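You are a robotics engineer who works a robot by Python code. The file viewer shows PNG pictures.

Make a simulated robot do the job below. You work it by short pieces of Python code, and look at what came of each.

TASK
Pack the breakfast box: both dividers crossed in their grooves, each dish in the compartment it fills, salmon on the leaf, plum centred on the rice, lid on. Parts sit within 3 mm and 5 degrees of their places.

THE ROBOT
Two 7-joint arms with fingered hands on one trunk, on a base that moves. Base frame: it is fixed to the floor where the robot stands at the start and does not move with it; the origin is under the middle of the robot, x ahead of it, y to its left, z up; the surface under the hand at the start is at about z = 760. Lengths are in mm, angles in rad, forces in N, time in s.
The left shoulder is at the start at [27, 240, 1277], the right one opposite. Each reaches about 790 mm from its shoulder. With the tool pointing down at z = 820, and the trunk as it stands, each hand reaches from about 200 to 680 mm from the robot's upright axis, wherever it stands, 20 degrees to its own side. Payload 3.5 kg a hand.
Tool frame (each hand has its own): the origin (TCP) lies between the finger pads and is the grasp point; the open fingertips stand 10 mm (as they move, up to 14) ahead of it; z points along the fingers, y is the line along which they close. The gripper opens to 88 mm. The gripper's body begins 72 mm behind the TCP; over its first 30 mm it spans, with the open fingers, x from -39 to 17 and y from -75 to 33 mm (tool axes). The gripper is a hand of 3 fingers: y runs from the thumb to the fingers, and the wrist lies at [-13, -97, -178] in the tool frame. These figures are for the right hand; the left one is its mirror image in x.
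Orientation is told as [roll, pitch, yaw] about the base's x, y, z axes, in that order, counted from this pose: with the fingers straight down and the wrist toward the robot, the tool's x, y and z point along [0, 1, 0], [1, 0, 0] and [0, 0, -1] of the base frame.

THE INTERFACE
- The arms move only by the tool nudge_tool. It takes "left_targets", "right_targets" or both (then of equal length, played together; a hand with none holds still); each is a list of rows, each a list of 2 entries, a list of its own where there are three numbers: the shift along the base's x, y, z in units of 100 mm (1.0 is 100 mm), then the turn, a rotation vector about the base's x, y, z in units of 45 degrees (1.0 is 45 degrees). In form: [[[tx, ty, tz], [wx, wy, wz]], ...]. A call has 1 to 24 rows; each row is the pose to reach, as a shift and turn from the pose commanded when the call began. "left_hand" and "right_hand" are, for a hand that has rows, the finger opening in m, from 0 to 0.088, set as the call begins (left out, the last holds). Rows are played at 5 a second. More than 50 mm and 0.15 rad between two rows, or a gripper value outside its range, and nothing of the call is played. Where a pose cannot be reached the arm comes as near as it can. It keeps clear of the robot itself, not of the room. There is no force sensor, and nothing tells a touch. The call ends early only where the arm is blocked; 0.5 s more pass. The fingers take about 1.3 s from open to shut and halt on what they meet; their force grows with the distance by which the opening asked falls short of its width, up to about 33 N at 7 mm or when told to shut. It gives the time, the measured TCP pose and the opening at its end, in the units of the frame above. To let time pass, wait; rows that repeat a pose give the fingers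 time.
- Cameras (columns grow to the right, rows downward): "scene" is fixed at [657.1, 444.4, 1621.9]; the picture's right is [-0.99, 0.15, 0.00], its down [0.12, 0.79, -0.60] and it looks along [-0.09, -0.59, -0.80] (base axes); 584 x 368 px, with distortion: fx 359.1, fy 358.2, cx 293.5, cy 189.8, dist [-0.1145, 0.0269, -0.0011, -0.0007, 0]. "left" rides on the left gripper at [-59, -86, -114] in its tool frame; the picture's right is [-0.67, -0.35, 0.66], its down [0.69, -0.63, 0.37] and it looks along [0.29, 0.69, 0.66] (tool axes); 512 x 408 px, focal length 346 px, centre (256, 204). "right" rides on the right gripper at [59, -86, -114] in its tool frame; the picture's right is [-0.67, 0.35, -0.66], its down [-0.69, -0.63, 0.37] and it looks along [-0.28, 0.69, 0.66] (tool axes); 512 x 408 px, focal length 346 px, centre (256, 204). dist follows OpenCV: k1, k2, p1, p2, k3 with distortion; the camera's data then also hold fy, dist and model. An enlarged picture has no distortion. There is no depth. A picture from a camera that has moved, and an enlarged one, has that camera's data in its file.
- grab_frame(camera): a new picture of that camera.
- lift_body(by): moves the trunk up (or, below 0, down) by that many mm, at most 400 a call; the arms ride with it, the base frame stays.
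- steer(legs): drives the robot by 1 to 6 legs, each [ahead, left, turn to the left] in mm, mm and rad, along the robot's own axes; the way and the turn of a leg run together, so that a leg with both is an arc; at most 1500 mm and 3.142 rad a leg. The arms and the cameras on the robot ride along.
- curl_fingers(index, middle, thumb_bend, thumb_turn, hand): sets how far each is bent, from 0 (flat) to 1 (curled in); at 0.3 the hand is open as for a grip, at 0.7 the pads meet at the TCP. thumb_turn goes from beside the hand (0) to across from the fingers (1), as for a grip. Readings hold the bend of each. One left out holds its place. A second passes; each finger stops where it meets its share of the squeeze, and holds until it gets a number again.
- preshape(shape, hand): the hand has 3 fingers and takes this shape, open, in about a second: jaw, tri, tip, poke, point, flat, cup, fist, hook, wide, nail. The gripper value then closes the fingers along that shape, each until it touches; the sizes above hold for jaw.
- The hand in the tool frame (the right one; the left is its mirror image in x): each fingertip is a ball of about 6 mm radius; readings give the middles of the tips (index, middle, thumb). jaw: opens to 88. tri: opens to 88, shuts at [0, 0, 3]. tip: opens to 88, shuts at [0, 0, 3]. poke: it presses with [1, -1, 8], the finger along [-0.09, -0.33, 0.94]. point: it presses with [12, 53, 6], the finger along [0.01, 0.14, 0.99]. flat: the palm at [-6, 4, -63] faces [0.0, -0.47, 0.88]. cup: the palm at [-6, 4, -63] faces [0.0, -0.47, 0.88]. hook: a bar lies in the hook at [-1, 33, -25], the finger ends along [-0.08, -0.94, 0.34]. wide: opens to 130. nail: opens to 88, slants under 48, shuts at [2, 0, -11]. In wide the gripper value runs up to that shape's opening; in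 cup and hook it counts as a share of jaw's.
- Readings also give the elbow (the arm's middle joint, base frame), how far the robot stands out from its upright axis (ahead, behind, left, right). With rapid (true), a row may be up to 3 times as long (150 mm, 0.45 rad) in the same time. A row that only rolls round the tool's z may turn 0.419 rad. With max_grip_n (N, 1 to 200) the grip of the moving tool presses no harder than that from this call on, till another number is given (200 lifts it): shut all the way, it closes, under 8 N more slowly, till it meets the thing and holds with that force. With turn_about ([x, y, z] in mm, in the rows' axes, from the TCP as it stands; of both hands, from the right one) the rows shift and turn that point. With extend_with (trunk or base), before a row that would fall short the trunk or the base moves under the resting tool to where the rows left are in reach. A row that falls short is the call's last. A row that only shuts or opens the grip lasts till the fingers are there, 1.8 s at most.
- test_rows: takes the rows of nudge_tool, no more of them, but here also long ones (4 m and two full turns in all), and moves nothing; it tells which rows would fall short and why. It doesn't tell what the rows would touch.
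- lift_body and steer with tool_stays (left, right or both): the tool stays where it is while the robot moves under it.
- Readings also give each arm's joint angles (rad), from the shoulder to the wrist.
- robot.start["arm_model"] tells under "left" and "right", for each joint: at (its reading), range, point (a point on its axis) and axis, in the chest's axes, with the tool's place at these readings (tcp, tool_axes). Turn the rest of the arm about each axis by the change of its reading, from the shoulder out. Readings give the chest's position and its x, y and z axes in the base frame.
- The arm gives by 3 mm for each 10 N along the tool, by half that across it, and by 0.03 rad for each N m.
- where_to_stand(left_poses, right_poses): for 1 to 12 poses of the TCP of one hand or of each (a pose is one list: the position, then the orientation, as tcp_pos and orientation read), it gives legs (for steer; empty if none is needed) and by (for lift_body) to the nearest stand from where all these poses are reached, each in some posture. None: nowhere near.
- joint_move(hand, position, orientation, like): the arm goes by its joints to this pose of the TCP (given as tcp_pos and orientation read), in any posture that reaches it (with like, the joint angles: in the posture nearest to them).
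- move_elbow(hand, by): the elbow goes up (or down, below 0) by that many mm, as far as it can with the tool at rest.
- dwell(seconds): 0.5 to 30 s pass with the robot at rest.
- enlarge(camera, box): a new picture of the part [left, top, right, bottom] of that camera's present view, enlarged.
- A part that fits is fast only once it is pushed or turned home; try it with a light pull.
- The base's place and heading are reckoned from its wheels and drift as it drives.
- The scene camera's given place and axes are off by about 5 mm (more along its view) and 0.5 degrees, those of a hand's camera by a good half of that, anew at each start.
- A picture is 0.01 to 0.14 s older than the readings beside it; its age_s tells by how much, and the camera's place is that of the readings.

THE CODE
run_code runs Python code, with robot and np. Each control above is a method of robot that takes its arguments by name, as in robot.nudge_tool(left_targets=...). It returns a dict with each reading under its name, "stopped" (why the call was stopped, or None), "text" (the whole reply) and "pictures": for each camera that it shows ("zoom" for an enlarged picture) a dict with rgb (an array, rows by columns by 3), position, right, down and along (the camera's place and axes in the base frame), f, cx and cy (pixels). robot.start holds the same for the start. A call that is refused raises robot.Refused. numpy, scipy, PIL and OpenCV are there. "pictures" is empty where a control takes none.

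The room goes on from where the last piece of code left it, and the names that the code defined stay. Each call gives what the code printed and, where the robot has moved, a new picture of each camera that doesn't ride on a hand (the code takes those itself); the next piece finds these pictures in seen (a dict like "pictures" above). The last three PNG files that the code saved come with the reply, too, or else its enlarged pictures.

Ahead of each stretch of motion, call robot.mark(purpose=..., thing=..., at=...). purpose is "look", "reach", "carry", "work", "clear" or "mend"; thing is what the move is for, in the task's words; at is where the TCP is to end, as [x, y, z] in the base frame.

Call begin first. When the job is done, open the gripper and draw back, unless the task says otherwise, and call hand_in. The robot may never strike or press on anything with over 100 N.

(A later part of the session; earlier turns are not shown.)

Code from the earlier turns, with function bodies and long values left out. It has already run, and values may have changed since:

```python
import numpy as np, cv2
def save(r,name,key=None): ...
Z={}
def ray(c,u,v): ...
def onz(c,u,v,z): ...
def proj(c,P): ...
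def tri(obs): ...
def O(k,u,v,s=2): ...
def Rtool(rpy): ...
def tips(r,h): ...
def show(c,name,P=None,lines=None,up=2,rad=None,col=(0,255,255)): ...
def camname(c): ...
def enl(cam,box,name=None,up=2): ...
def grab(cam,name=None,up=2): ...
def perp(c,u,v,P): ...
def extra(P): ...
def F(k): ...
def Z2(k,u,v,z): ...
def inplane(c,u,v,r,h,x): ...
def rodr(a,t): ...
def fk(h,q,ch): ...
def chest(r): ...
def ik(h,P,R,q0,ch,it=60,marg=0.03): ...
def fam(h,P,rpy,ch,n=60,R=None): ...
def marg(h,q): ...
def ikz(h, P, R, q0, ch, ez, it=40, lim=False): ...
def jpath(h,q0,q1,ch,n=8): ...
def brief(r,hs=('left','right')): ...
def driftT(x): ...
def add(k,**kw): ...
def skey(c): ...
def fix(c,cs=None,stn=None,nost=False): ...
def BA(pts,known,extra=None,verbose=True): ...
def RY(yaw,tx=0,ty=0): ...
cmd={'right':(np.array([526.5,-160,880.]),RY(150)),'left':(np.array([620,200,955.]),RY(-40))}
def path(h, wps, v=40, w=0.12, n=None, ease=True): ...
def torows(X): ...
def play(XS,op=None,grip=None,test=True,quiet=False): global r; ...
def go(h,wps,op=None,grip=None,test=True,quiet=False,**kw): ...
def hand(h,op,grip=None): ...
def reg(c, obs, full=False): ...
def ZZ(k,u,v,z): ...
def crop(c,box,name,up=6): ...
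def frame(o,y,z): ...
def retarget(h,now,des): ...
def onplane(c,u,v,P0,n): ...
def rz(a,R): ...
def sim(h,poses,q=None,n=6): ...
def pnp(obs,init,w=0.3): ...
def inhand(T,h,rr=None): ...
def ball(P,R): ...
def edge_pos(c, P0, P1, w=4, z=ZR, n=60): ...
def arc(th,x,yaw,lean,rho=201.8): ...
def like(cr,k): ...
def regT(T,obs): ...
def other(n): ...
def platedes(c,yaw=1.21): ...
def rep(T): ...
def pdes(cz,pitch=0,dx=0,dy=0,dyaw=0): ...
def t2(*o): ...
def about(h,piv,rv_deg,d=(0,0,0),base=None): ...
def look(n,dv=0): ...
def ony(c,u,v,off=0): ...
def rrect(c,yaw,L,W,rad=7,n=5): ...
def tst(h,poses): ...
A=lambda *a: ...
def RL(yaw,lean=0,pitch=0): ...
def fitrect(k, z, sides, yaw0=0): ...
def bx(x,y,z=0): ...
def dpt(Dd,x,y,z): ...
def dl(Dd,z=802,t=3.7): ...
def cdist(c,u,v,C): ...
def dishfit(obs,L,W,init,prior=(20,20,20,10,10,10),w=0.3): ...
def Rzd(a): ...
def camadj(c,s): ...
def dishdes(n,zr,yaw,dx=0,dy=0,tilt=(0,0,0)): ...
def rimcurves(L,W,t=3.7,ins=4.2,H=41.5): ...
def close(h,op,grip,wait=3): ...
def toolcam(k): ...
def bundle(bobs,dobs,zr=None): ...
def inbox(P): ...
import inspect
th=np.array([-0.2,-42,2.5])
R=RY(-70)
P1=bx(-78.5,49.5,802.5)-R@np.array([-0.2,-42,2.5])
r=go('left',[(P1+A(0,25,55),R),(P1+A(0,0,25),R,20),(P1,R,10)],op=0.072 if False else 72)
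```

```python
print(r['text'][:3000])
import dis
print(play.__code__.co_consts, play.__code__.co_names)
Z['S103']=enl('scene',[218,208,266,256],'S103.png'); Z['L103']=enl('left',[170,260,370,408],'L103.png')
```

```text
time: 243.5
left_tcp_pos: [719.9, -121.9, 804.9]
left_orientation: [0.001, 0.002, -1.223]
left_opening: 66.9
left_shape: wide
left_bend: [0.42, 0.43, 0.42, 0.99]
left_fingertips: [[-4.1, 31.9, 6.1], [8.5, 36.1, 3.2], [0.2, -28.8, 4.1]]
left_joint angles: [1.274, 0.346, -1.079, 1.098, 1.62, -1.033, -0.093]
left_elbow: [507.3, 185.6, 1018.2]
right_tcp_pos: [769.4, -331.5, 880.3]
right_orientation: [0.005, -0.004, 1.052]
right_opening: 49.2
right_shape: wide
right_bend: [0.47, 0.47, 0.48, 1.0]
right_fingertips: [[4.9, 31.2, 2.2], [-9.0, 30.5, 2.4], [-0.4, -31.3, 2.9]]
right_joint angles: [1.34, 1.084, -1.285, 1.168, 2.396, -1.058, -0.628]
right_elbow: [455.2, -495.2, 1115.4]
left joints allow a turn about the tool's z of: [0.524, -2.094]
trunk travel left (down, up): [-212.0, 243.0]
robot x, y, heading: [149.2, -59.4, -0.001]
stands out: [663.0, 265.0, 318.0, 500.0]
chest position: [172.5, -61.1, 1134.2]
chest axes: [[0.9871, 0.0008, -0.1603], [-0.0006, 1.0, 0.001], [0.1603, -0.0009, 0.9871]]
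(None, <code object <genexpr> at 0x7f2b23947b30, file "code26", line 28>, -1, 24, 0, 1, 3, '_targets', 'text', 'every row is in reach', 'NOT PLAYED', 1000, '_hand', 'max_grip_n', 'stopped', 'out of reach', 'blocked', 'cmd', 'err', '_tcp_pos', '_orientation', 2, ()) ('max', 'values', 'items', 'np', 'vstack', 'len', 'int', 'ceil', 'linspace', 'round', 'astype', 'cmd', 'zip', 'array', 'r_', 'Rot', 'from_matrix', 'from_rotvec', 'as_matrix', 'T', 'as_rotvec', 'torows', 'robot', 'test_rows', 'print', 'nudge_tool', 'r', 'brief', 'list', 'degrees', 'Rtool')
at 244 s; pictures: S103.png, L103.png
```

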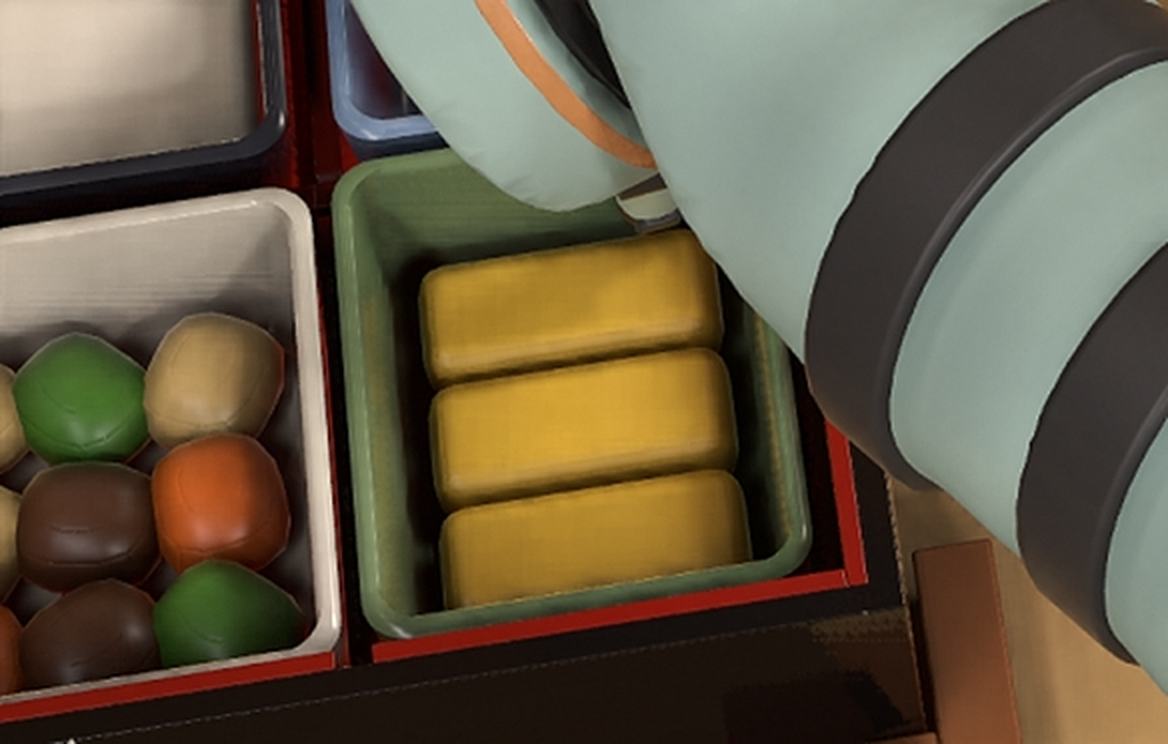

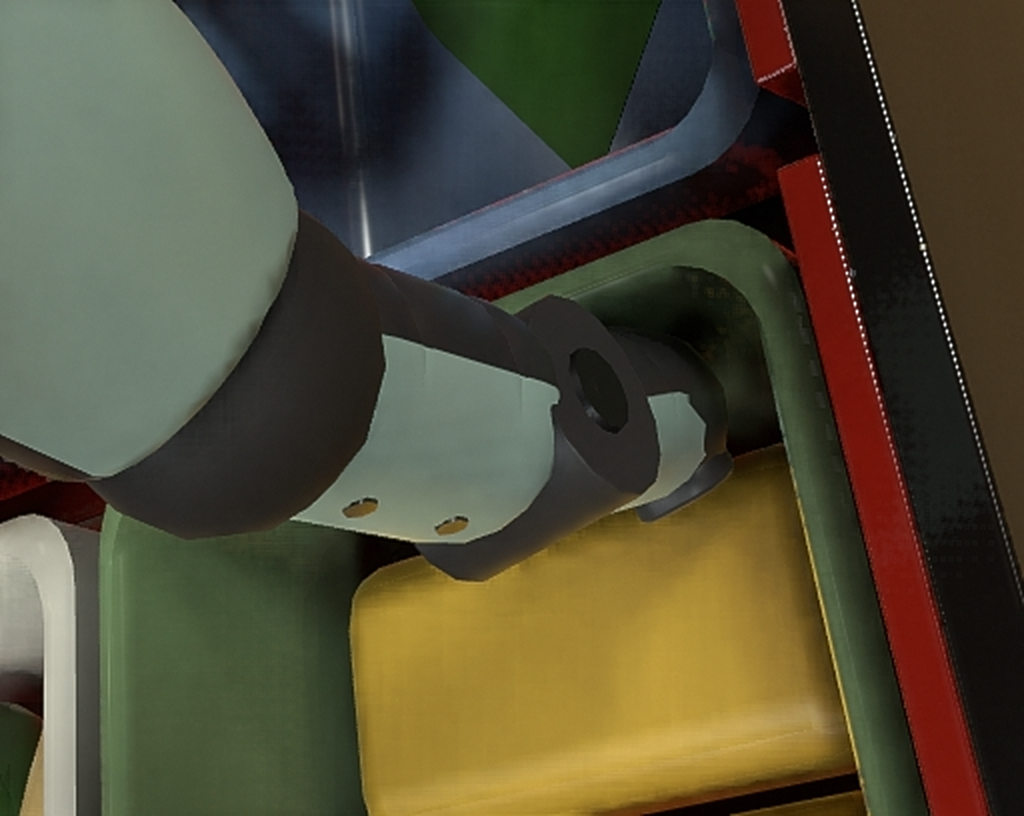

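```python
o=t2((Z['S103'],427,275),(Z['L103'],360,580)); print(o,inbox(o[0]))
o=t2((Z['S103'],432,380),(Z['L103'],368,812)); print(o,inbox(o[0]))
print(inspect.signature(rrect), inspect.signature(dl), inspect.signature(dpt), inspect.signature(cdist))
T=tips(r,'left')
def ring(c,rad=6): return np.array([c+rad*np.array([np.cos(a),np.sin(a),0]) for a in np.linspace(0,2*np.pi,20)])
for k in ['S103','L103']:
    print(k,[np.round(2*np.array(proj(Z[k],t)),0) for t in T])
print([ (inbox(ZZ('S103',u,v,809)).round(1)) for u,v in [(400,157),(333,220),(360,560),(450,633),(760,583),(808,520),(790,370)]])
print([ (inbox(ZZ('S101',u,v,809)).round(1)) for u,v in [(400,176),(337,235),(365,580),(815,535),(790,320)]])
print([ (inbox(ZZ('L103',u,v,809)).round(1)) for u,v in [(510,290),(670,230),(100,560),(103,800),(810,300),(925,790)]])
```

```text
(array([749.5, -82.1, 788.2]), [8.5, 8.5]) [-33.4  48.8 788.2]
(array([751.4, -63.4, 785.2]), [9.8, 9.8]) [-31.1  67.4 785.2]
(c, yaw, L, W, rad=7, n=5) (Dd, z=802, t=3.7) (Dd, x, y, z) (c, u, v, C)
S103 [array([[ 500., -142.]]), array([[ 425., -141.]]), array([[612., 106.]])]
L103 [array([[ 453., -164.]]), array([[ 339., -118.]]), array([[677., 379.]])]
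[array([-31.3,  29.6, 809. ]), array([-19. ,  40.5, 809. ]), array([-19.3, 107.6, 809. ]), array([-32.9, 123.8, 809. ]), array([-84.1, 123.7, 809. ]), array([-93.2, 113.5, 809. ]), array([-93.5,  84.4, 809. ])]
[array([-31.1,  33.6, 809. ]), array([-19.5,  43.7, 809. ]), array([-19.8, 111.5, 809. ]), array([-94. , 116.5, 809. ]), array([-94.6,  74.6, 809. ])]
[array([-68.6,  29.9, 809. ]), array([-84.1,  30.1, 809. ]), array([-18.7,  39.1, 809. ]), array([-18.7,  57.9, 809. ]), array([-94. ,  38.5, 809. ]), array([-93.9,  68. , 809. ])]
at 244 s; pictures: none, as the robot has not moved
```

```python
th=np.array([-0.2,-49,1.5])
Ra=RL(-68,0,-10); Rb=RL(-60,0,-13)
Pa=bx(-77,60,805)-Ra@th; Pb=bx(-77.5,106.5,804)-Rb@th
print([inbox(Pb+Rb@np.array(t)).round(1) for t in [(-5,47,3),(9,49,3),th]])
sim('left',[(Pa,Ra),(Pb,Rb)])
robot.mark(purpose='mend',thing='egg dish',at=[float(v) for v in Pb])
r=go('left',[(Pa,Ra,4),(Pb,Rb,14)],op=87)
print([inbox(t).round(1) for t in tips(r,'left')], r['left_bend'])
Z['L104']=grab('left','L104.png'); Z['S104']=enl('scene',[218,208,266,256],'S104.png'); Z['R104']=enl('right',[120,0,220,70],'R104.png')
```

```text
[array([-36.6,  21.9, 824.1]), array([-23.4,  26.9, 824.6]), array([-77.5, 106.5, 804. ])]
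left [ 724. -116.  815.] q [ 1.17  0.42 -1.01  1.21  1.57 -0.87 -0.17] e 0.001 elbow [ 496.  217. 1000.] minz 1000 marg 0.82
left [728. -66. 816.] q [ 1.08  0.57 -0.98  1.38  1.42 -0.78 -0.  ] e 0.001 elbow [479. 268. 992.] minz 992 marg 0.97
t 245.4 stopped None ["left joints allow a turn about the tool's z of: [1.222, -2.443]"]
left [729.2, -66.2, 815.1] [  0.  -13.1 -60. ] open 88.2 q [1.077, 0.567, -0.974, 1.388, 1.424, -0.791, -0.007] elbow [473.9, 270.4, 991.0] tips [[-4.8, 48.3, 2.4], [9.9, 49.7, 4.4], [-1.0, -50.2, 0.7]]
chest [172.5, -60.3, 1133.6] [0.9871, 0.0005, -0.1601] [149.2, -59.4, -0.001]
left cmd [728.  -66.3 816.5] err [ 1.2  0.1 -1.4] [-0.05 -0.03  0.01]
[array([-34.7,  21.1, 823.7]), array([-20.9,  26.5, 822. ]), array([-77.7, 107.4, 803.1])] [0.3, 0.3, 0.3, 0.97]
at 245 s; pictures: scene, L104.png, S104.png, R104.png
```

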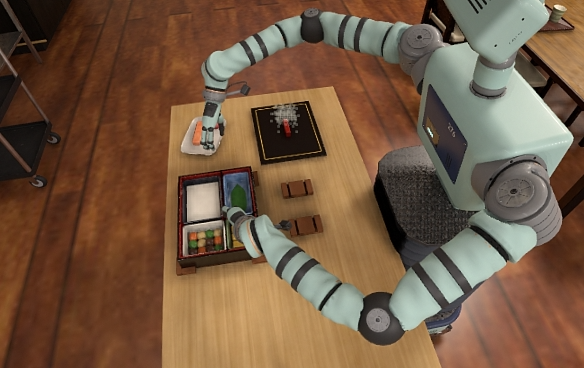

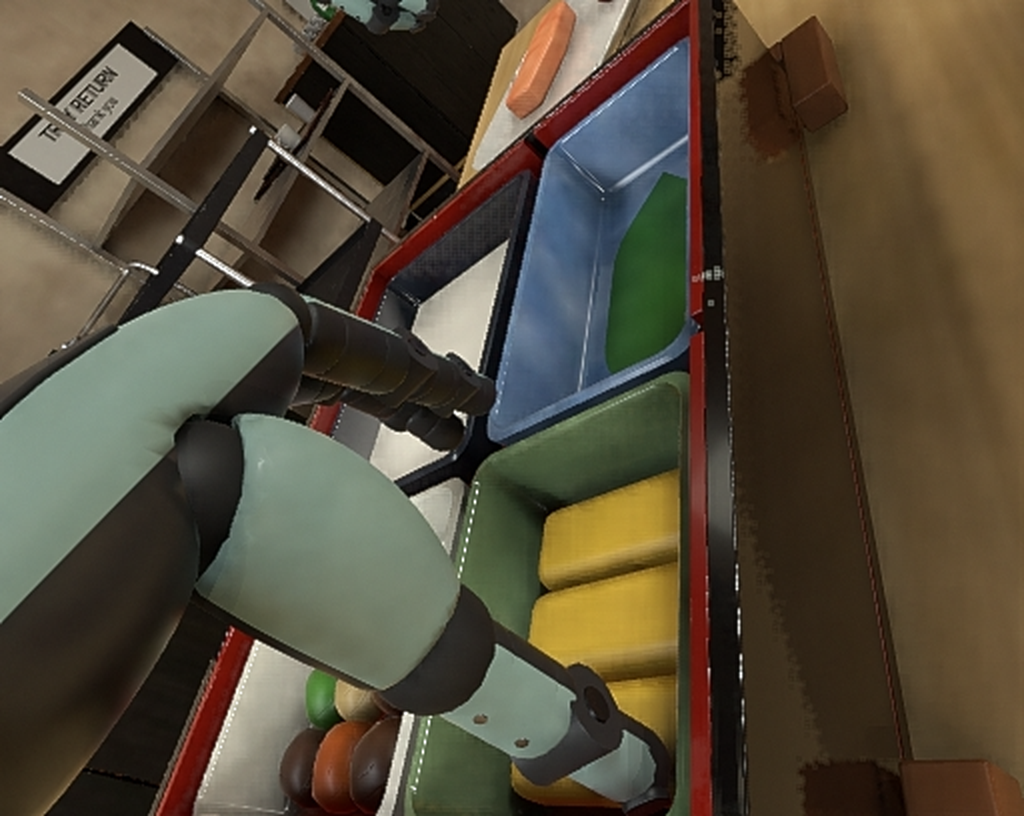

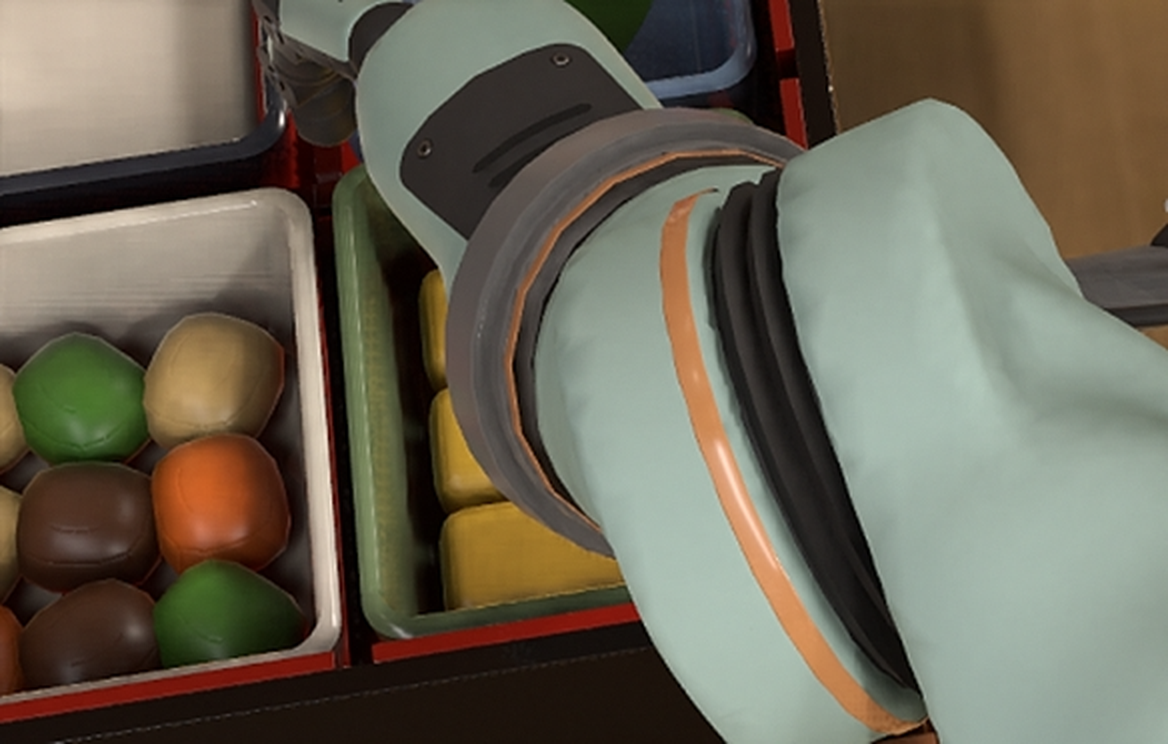

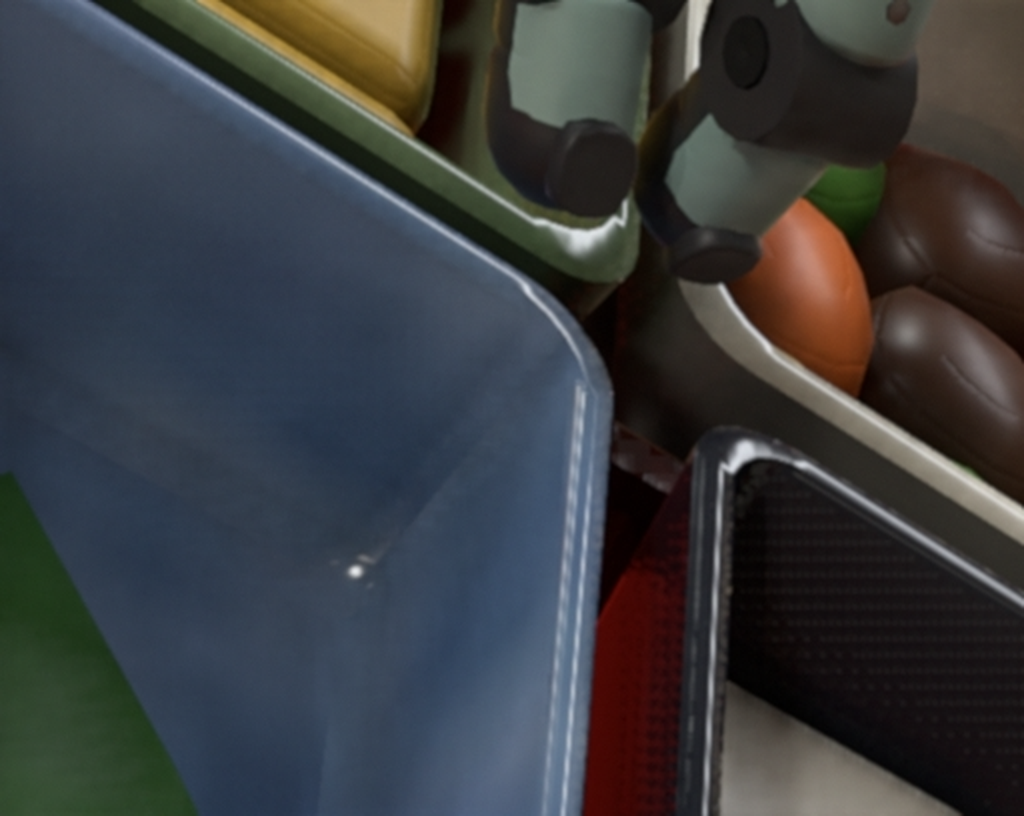

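```python
import cv2
def track(a,b,box,srch=25):
    ga=cv2.cvtColor(a['rgb'],cv2.COLOR_RGB2GRAY).astype(np.float32); gb=cv2.cvtColor(b['rgb'],cv2.COLOR_RGB2GRAY).astype(np.float32)
    x0,y0,x1,y1=[v//2 for v in box]
    T=ga[y0:y1,x0:x1]; ya=max(y0-srch,0); xa=max(x0-srch,0)
    S=gb[ya:y1+srch,xa:x1+srch]
    m=cv2.matchTemplate(S,T,cv2.TM_CCOEFF_NORMED); j,i=np.unravel_index(m.argmax(),m.shape)
    def sub(v): return 0 if len(v)<3 else 0.5*(v[0]-v[2])/(v[0]-2*v[1]+v[2])
    dx=i+sub(m[j,max(i-1,0):i+2])+xa-x0; dy=j+sub(m[max(j-1,0):j+2,i])+ya-y0
    return 2*dx,2*dy,m.max()
d=bx(-6.5,6,0)-bx(0,0,0)
Pc=cmd['left'][0]+d
robot.mark(purpose='work',thing='egg dish',at=[float(v) for v in Pc])
r=go('left',[(Pc,Rb,2.5)])
print([inbox(t).round(1) for t in tips(r,'left')], r['left_bend'])
Z['L105']=grab('left','L105.png'); Z['S105']=enl('scene',[218,208,266,256],'S105.png'); Z['R105']=enl('right',[120,0,220,70],'R105.png')
def eggshift(k):
    dx,dy,q=track(Z['S103'],Z[k],(415,470,490,570))
    return (inbox(ZZ(k,450+dx,510+dy,789))-inbox(ZZ('S103',450,510,789))).round(2),q
print(eggshift('S104'),eggshift('S105'),eggshift('S101'))
```

```text
t 246.5 stopped None ["left joints allow a turn about the tool's z of: [1.222, -2.269]"]
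left [722.5, -61.7, 815.2] [  0.  -13.1 -60.2] open 88.2 q [1.061, 0.592, -0.974, 1.433, 1.408, -0.792, 0.017] elbow [471.2, 276.5, 989.3] tips [[-4.8, 48.3, 2.4], [9.9, 49.7, 4.4], [-0.3, -49.1, 1.9]]
chest [172.7, -60.7, 1133.6] [0.9871, 0.0006, -0.1602] [149.3, -59.4, -0.001]
left cmd [721.4 -60.5 816.5] err [ 1.1 -1.2 -1.3] [-0.05 -0.03 -0.16]
[array([-41.4,  25.7, 823.8]), array([-27.6,  31.1, 822.1]), array([-82.9, 111.2, 802.3])] [0.3, 0.3, 0.33, 0.97]
(array([0. , 0.1, 0. ]), np.float32(0.99481136)) (array([-0.6,  1.1,  0. ]), np.float32(0.99340504)) (array([-0.5,  4.4,  0. ]), np.float32(0.9879607))
at 247 s; pictures: scene, L105.png, S105.png, R105.png
```

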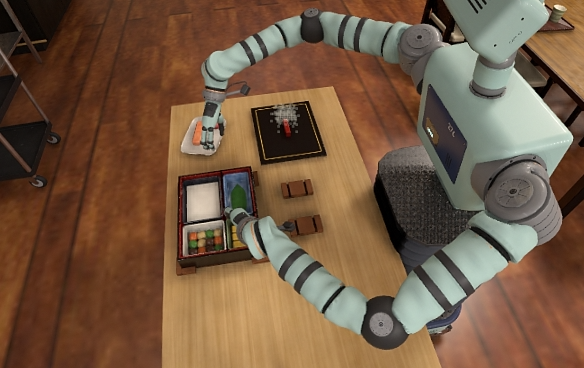

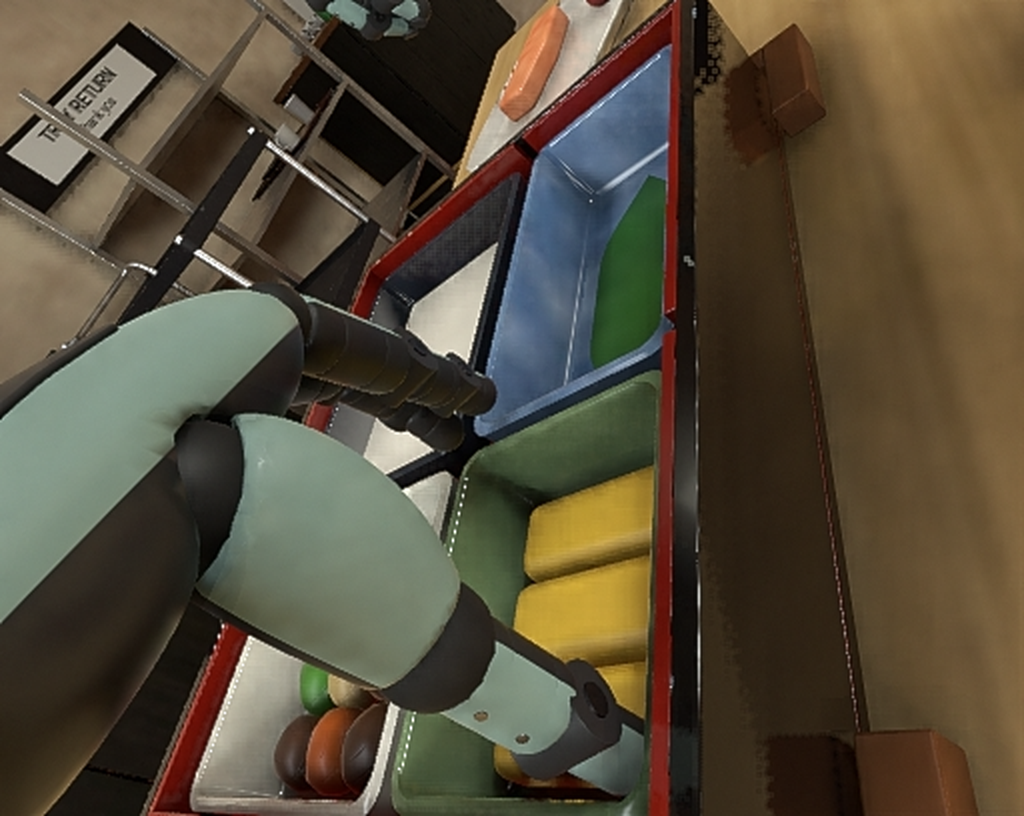

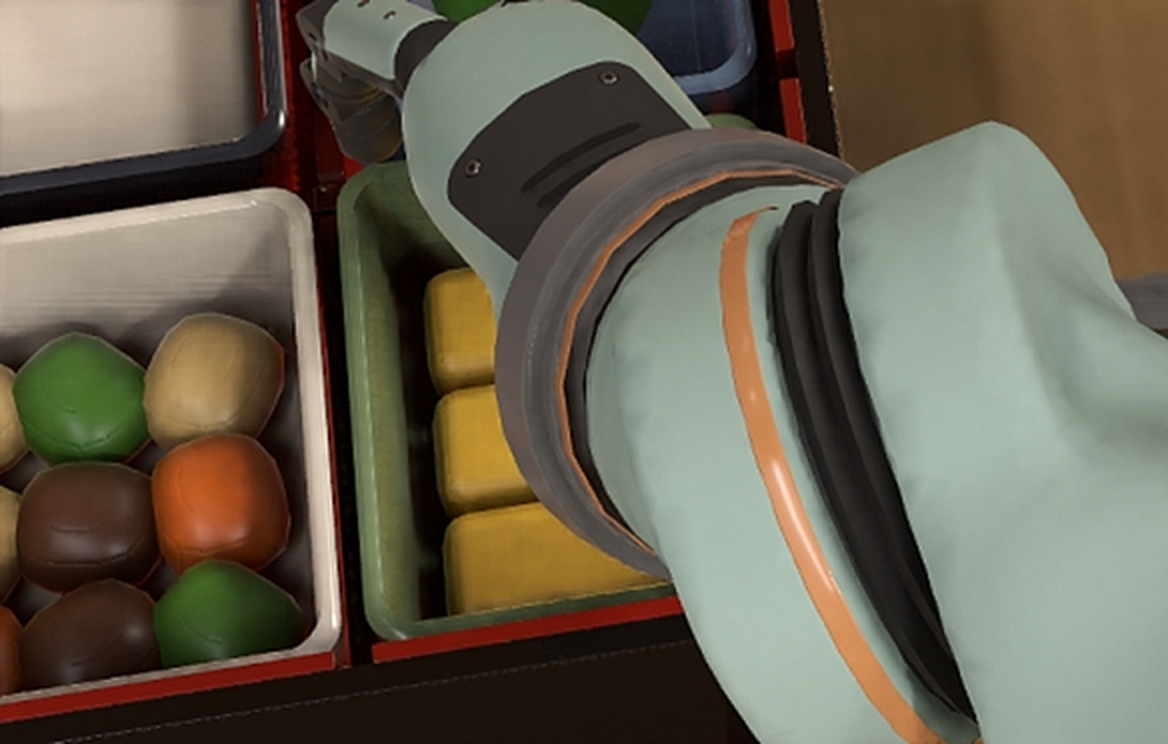

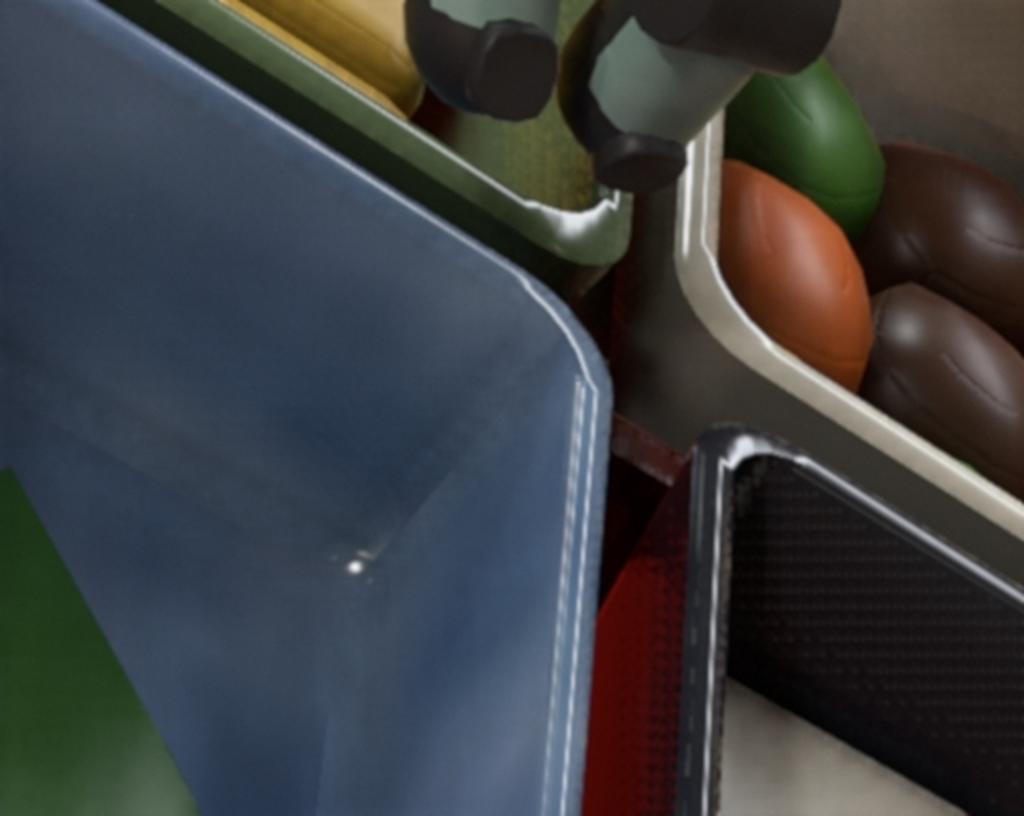

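```python
d=bx(-2.5,1.8,0)-bx(0,0,0)
Pc=cmd['left'][0]+d
robot.mark(purpose='work',thing='egg dish',at=[float(v) for v in Pc])
r=go('left',[(Pc,Rb,1.5)])
print([inbox(t).round(1) for t in tips(r,'left')], r['left_bend'])
Z['L106']=grab('left','L106.png'); Z['S106']=enl('scene',[218,208,266,256],'S106.png'); Z['R106']=enl('right',[120,0,220,70],'R106.png')
print(eggshift('S106'))
def shf(k0,k,box,z):
    dx,dy,q=track(Z[k0],Z[k],box); u=(box[0]+box[2])/2; v=(box[1]+box[3])/2
    return (inbox(ZZ(k,u+dx,v+dy,z))-inbox(ZZ(k0,u,v,z))).round(2),round(float(q),3)
print('egg1',shf('S103','S106',(410,255,480,400),789),'veg',shf('S103','S106',(100,320,300,560),790),'box',shf('S103','S106',(250,640,450,720),817))
```

```text
t 247.4 stopped None ["left joints allow a turn about the tool's z of: [1.222, -2.269]"]
left [718.8, -60.1, 817.2] [  0.  -13.1 -60.2] open 81.6 q [1.068, 0.607, -0.998, 1.447, 1.407, -0.775, 0.031] elbow [469.1, 283.0, 998.8] tips [[-4.8, 48.3, 2.4], [9.9, 49.7, 4.4], [1.1, -49.3, 1.7]]
chest [172.1, -61.1, 1134.4] [0.9873, 0.0007, -0.159] [149.3, -59.4, -0.001]
left cmd [718.8 -58.7 816.5] err [-0.  -1.4  0.7] [-0.05 -0.03 -0.16]
[array([-45.1,  27.3, 825.8]), array([-31.3,  32.8, 824.1]), array([-85.4, 113.8, 804.4])] [0.3, 0.3, 0.35, 0.98]
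(array([-2.5,  3.5,  0. ]), np.float32(0.9943937))
egg1 (array([-2.4,  3.6,  0. ]), 0.976) veg (array([0., 0., 0.]), 0.998) box (array([0., 0., 0.]), 0.993)
at 247 s; pictures: scene, L106.png, S106.png, R106.png
```

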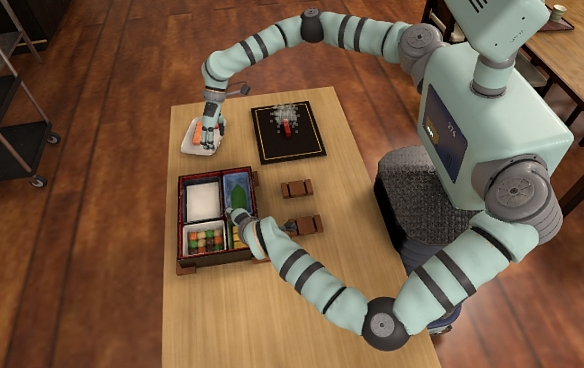

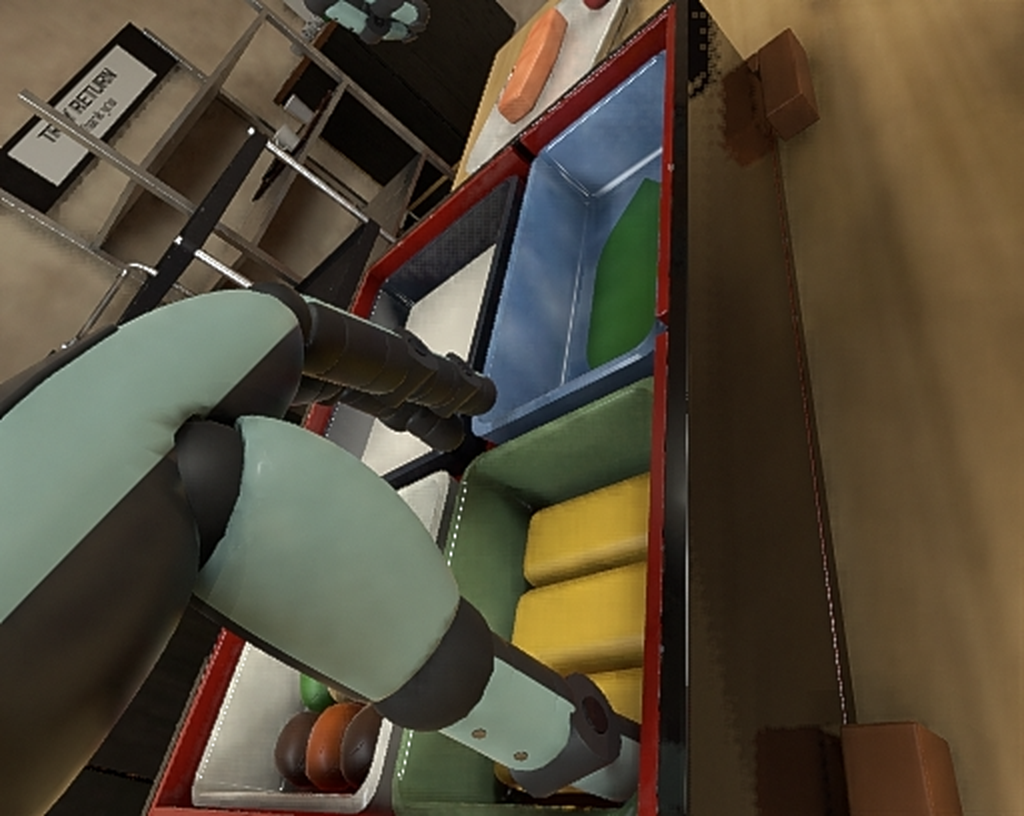

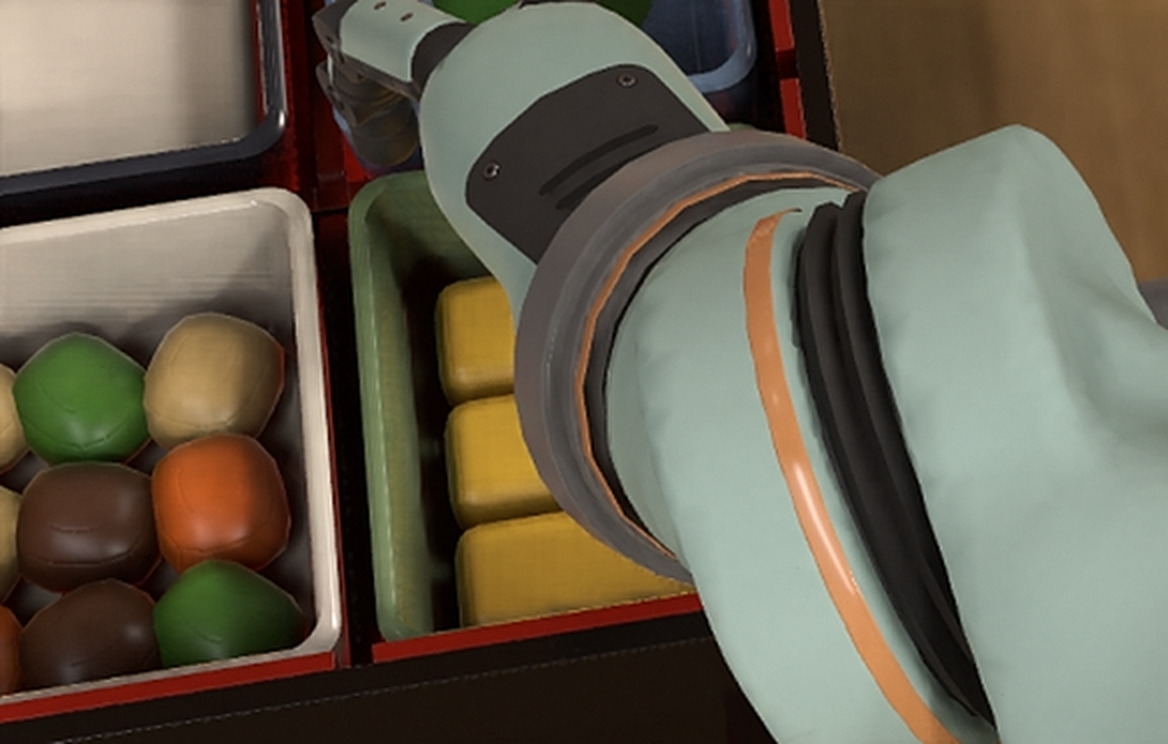

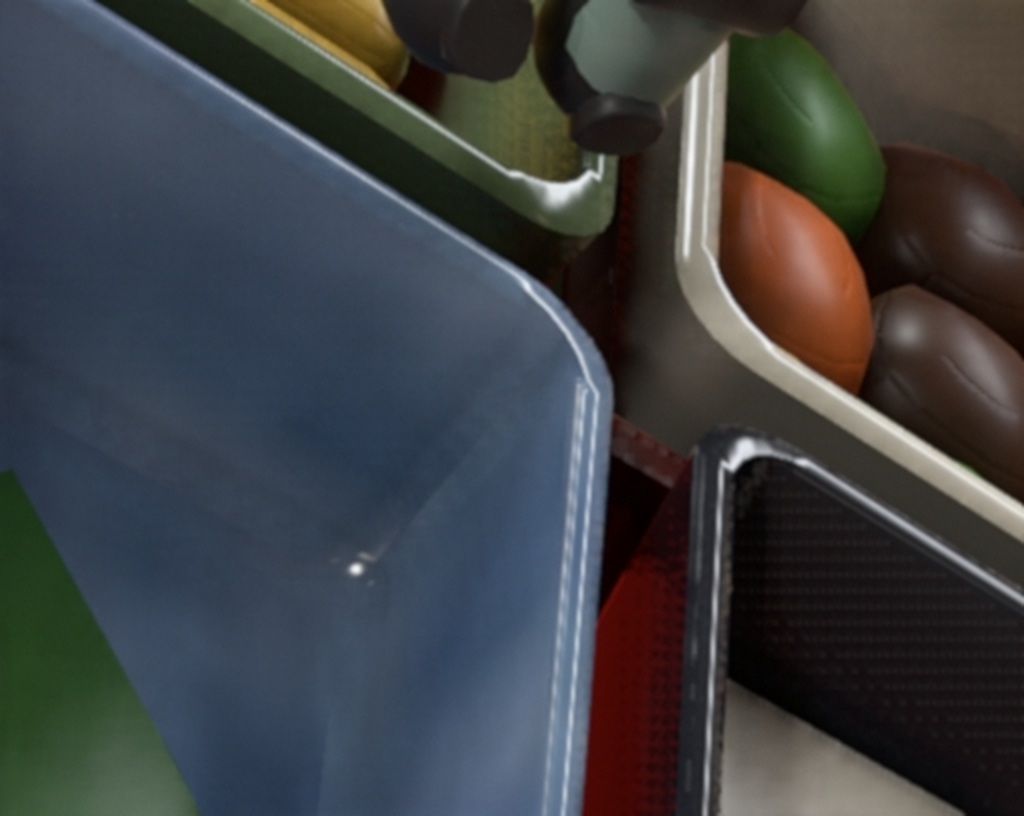

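```python
Pc=cmd['left'][0]
d=bx(8,-8,0)-bx(0,0,0)
robot.mark(purpose='clear',thing='egg dish',at=[720,130,925])
r=go('left',[(Pc+d+A(0,0,2),Rb,6),(Pc+d+A(0,0,45),Rb,22),(A(720,130,925),RY(-60))])
Z['L107']=grab('left','L107.png'); Z['S107']=enl('scene',[218,208,266,256],'S107.png'); Z['S107p']=enl('scene',[176,110,236,160],'S107p.png')
print(eggshift('S107'))
print('egg1',shf('S103','S107',(410,255,480,400),789),'egg1b',shf('S103','S107',(660,330,760,500),789),'veg',shf('S103','S107',(100,320,300,560),790),'box',shf('S103','S107',(250,640,450,720),817),'leaf',shf('S101','S107',(330,20,760,130),809))
```

```text
t 250.4 stopped None ["left joints allow a turn about the tool's z of: [1.396, -2.094]"]
left [718.5, 129.3, 924.7] [ -0.2  -0.1 -59.9] open 87.9 q [1.166, 1.07, -0.887, 1.58, 1.976, -1.215, -0.063] elbow [438.7, 384.7, 1092.2] tips [[-4.8, 48.3, 2.4], [8.6, 49.9, 4.4], [0.0, -50.4, 1.2]]
chest [172.4, -60.6, 1134.3] [0.9872, 0.0006, -0.1594] [149.2, -59.4, -0.001]
left cmd [720. 130. 925.] err [-1.5 -0.7 -0.3] [-0.19  0.09  0.07]
(array([-2.5,  3.5,  0. ]), np.float32(0.9888347))
egg1 (array([-2.5,  3.6,  0. ]), 0.985) egg1b (array([-2.5,  3.6,  0. ]), 0.988) veg (array([0., 0., 0.]), 0.966) box (array([ 0.1, -0.2,  0. ]), 0.428) leaf (array([ 0. , -0.1,  0. ]), 0.983)
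at 250 s; pictures: scene, L107.png, S107.png, S107p.png
```

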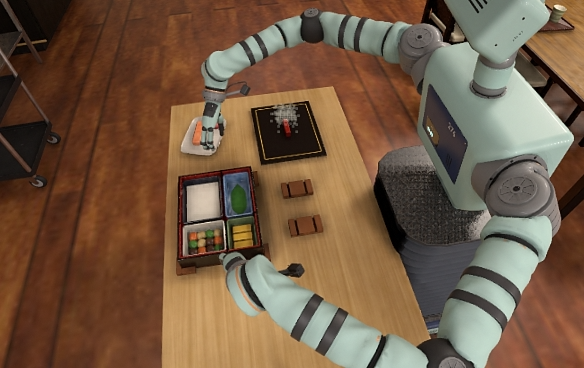

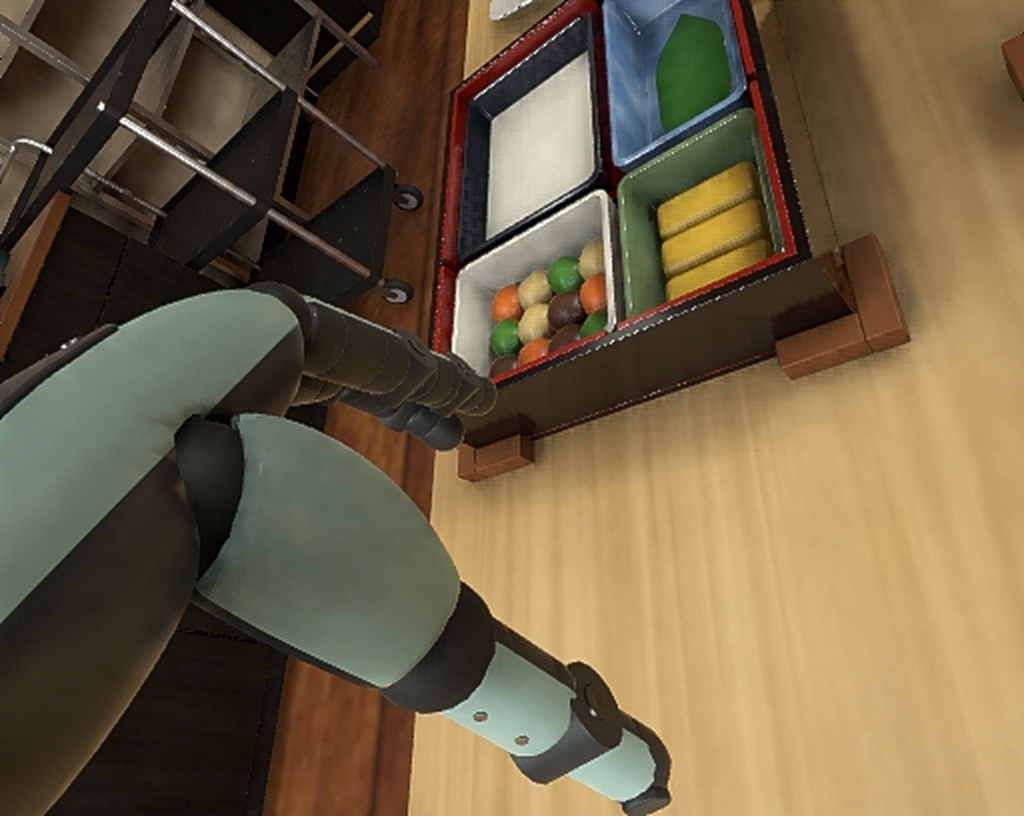

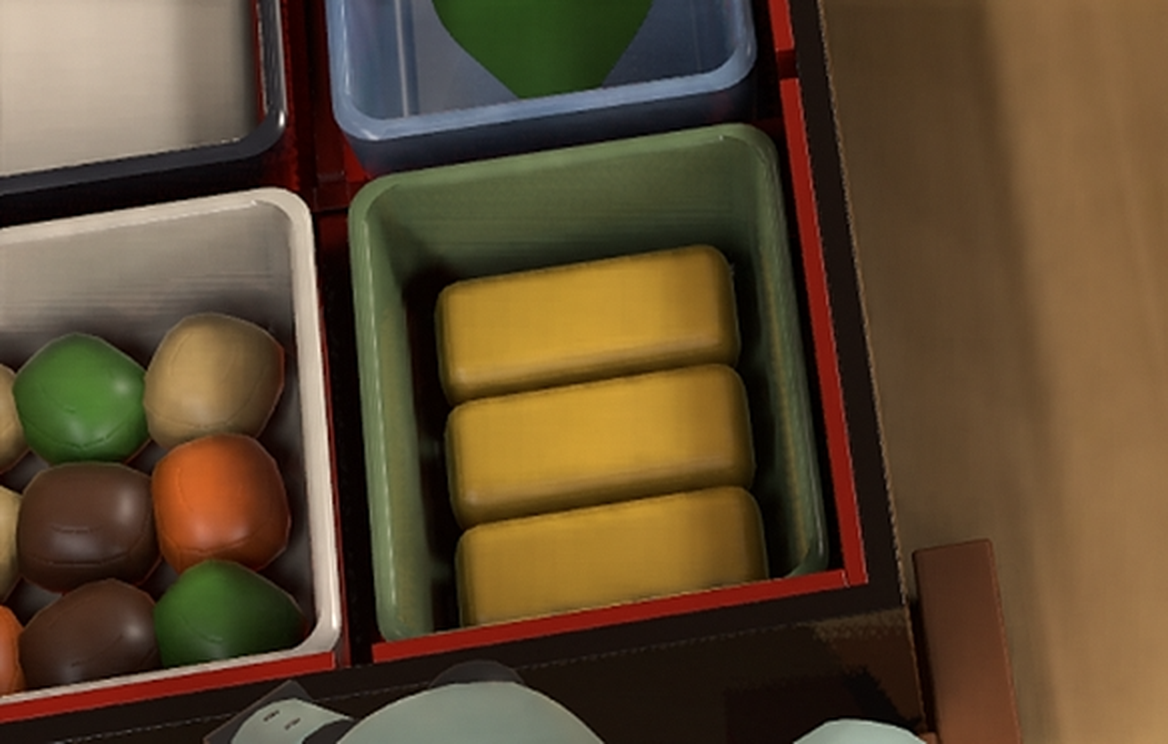

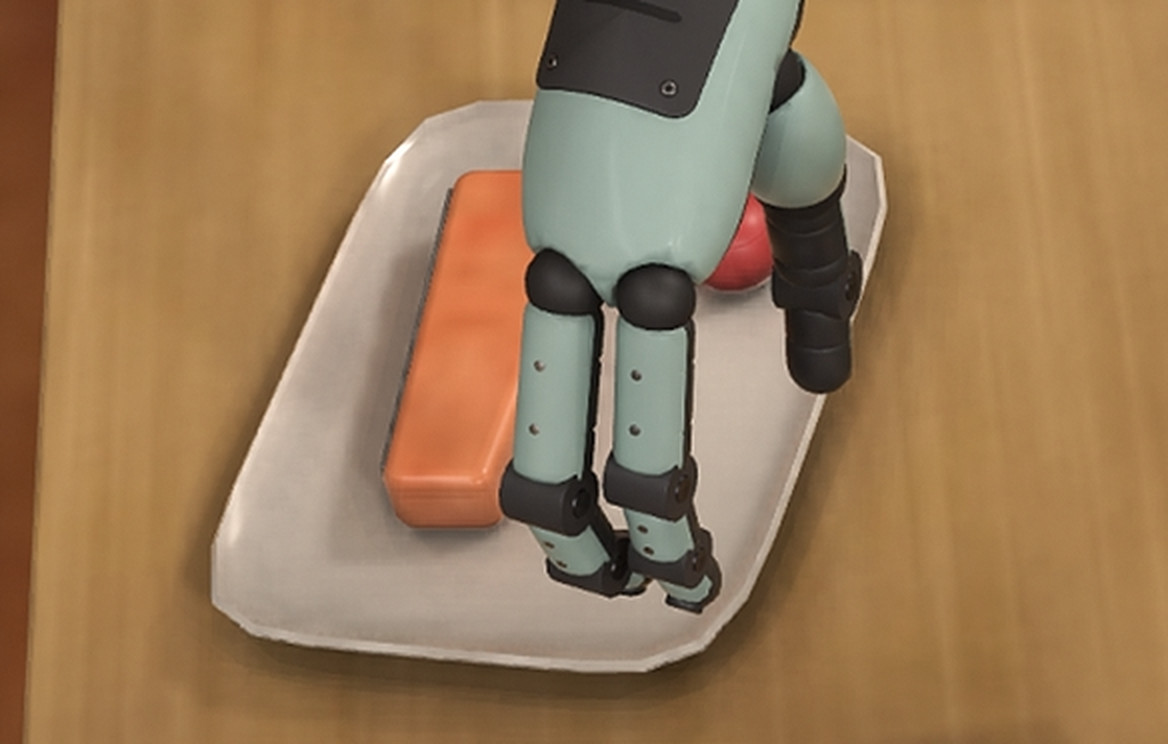

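```python
from PIL import Image
def crop(k,box,s,name):
    im=Image.fromarray(Z[k]['rgb']); b=[v/2 for v in box]
    im.resize((int((box[2]-box[0])*s),int((box[3]-box[1])*s)),Image.BICUBIC,box=b).save(name)
crop('L102',(270,0,450,180),5,'c1.png')
for z in [778,783,788]:
    print(z,[ZZ('S107p',u,v,z).round(1) for u,v in [(386,478),(490,480),(455,174)]])
for z in [762,766,770]:
    print(z,[ZZ('S107p',u,v,z).round(1) for u,v in [(402,522),(497,524)]])
print('leaf tip',t2((Z['S94a'],823,252),(Z['R93'],398,154)), t2((Z['L94'],619,25),(Z['R93'],398,154)))
o=t2((Z['L102'],517,247),(Z['S94a'],823,252)); print(o,inbox(o[0]))
o=t2((Z['L102'],570,566),(Z['R100'] if 'R100' in Z else grab('right','R100.png'),241,91)); print(o,inbox(o[0]))
for yaw in [81,-99]:
    print('yaw',yaw)
    sim('right',[(A(842,-481,830),RY(yaw)),(A(842,-481,778),RY(yaw)),(A(842,-481,850),RY(yaw)),(A(727,-181,860),RY(yaw+10)),(A(727,-181,783),RY(yaw+10))])
```

```text
778 [array([ 865.4, -439.7,  778. ]), array([ 842.2, -435.3,  778. ]), array([ 850.8, -539. ,  778. ])]
783 [array([ 864.1, -434.5,  783. ]), array([ 841.1, -430.1,  783. ]), array([ 849.7, -533.2,  783. ])]
788 [array([ 862.9, -429.3,  788. ]), array([ 840. , -424.9,  788. ]), array([ 848.5, -527.4,  788. ])]
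762 [array([ 865.5, -441.6,  762. ]), array([ 844.1, -437.5,  762. ])]
766 [array([ 864.5, -437.5,  766. ]), array([ 843.2, -433.4,  766. ])]
770 [array([ 863.5, -433.4,  770. ]), array([ 842.3, -429.3,  770. ])]
leaf tip (array([ 715.7, -181.3,  830.1]), [3.0, 3.0]) (array([ 714.7, -172.5,  822.5]), [0.3, 0.3])
(array([ 719.3, -211.1,  798.2]), [3.7, 3.7]) [-66.5 -79.5 798.2]
(array([ 726.1, -121.2,  782.4]), [1.6, 1.6]) [-57.7  10.2 782.4]
yaw 81
right [ 842. -481.  830.] q [ 1.35  0.73 -1.3   0.09  2.83 -1.81 -1.32] e 0.325 elbow [ 505. -407. 1073.] minz 1073 marg 0.03
right [ 842. -481.  778.] q [ 1.27  0.69 -1.31  0.09  2.83 -1.71 -1.41] e 0.366 elbow [ 498. -405. 1048.] minz 1048 marg 0.03
right [ 842. -481.  850.] q [ 1.38  0.74 -1.29  0.09  2.83 -1.84 -1.29] e 0.313 elbow [ 507. -408. 1083.] minz 1053 marg 0.03
right [ 727. -181.  860.] q [ 1.53  0.29 -1.33  0.06  2.83 -1.79 -1.08] e 0.19 elbow [ 528. -266. 1082.] minz 1082 marg 0.03
right [ 727. -181.  783.] q [ 1.4   0.25 -1.4   0.06  2.83 -1.61 -1.25] e 0.133 elbow [ 516. -267. 1040.] minz 1040 marg 0.03
yaw -99
right [ 842. -481.  830.] q [ 1.47  0.45 -1.41  0.06  1.55 -1.66  2.25] e 0.142 elbow [ 526. -318. 1075.] minz 1075 marg 0.03
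right [ 842. -481.  778.] q [ 1.39  0.43 -0.86  0.06  0.92 -1.56  2.25] e 0.209 elbow [ 524. -321. 1067.] minz 1067 marg 0.03
right [ 842. -481.  850.] q [ 1.49  0.46 -0.8   0.06  0.94 -1.69  2.23] e 0.154 elbow [ 531. -322. 1101.] minz 1072 marg 0.03
right [ 727. -181.  860.] q [ 1.61 -0.08 -0.61  0.06  1.01 -2.18  2.77] e 0.15 elbow [ 501. -161. 1098.] minz 1093 marg 0.03
right [ 727. -181.  783.] q [ 1.47 -0.12 -0.56  0.06  0.79 -1.97  2.73] e 0.093 elbow [ 493. -166. 1058.] minz 1058 marg 0.03
at 250 s; pictures: c1.png, R100.png
```

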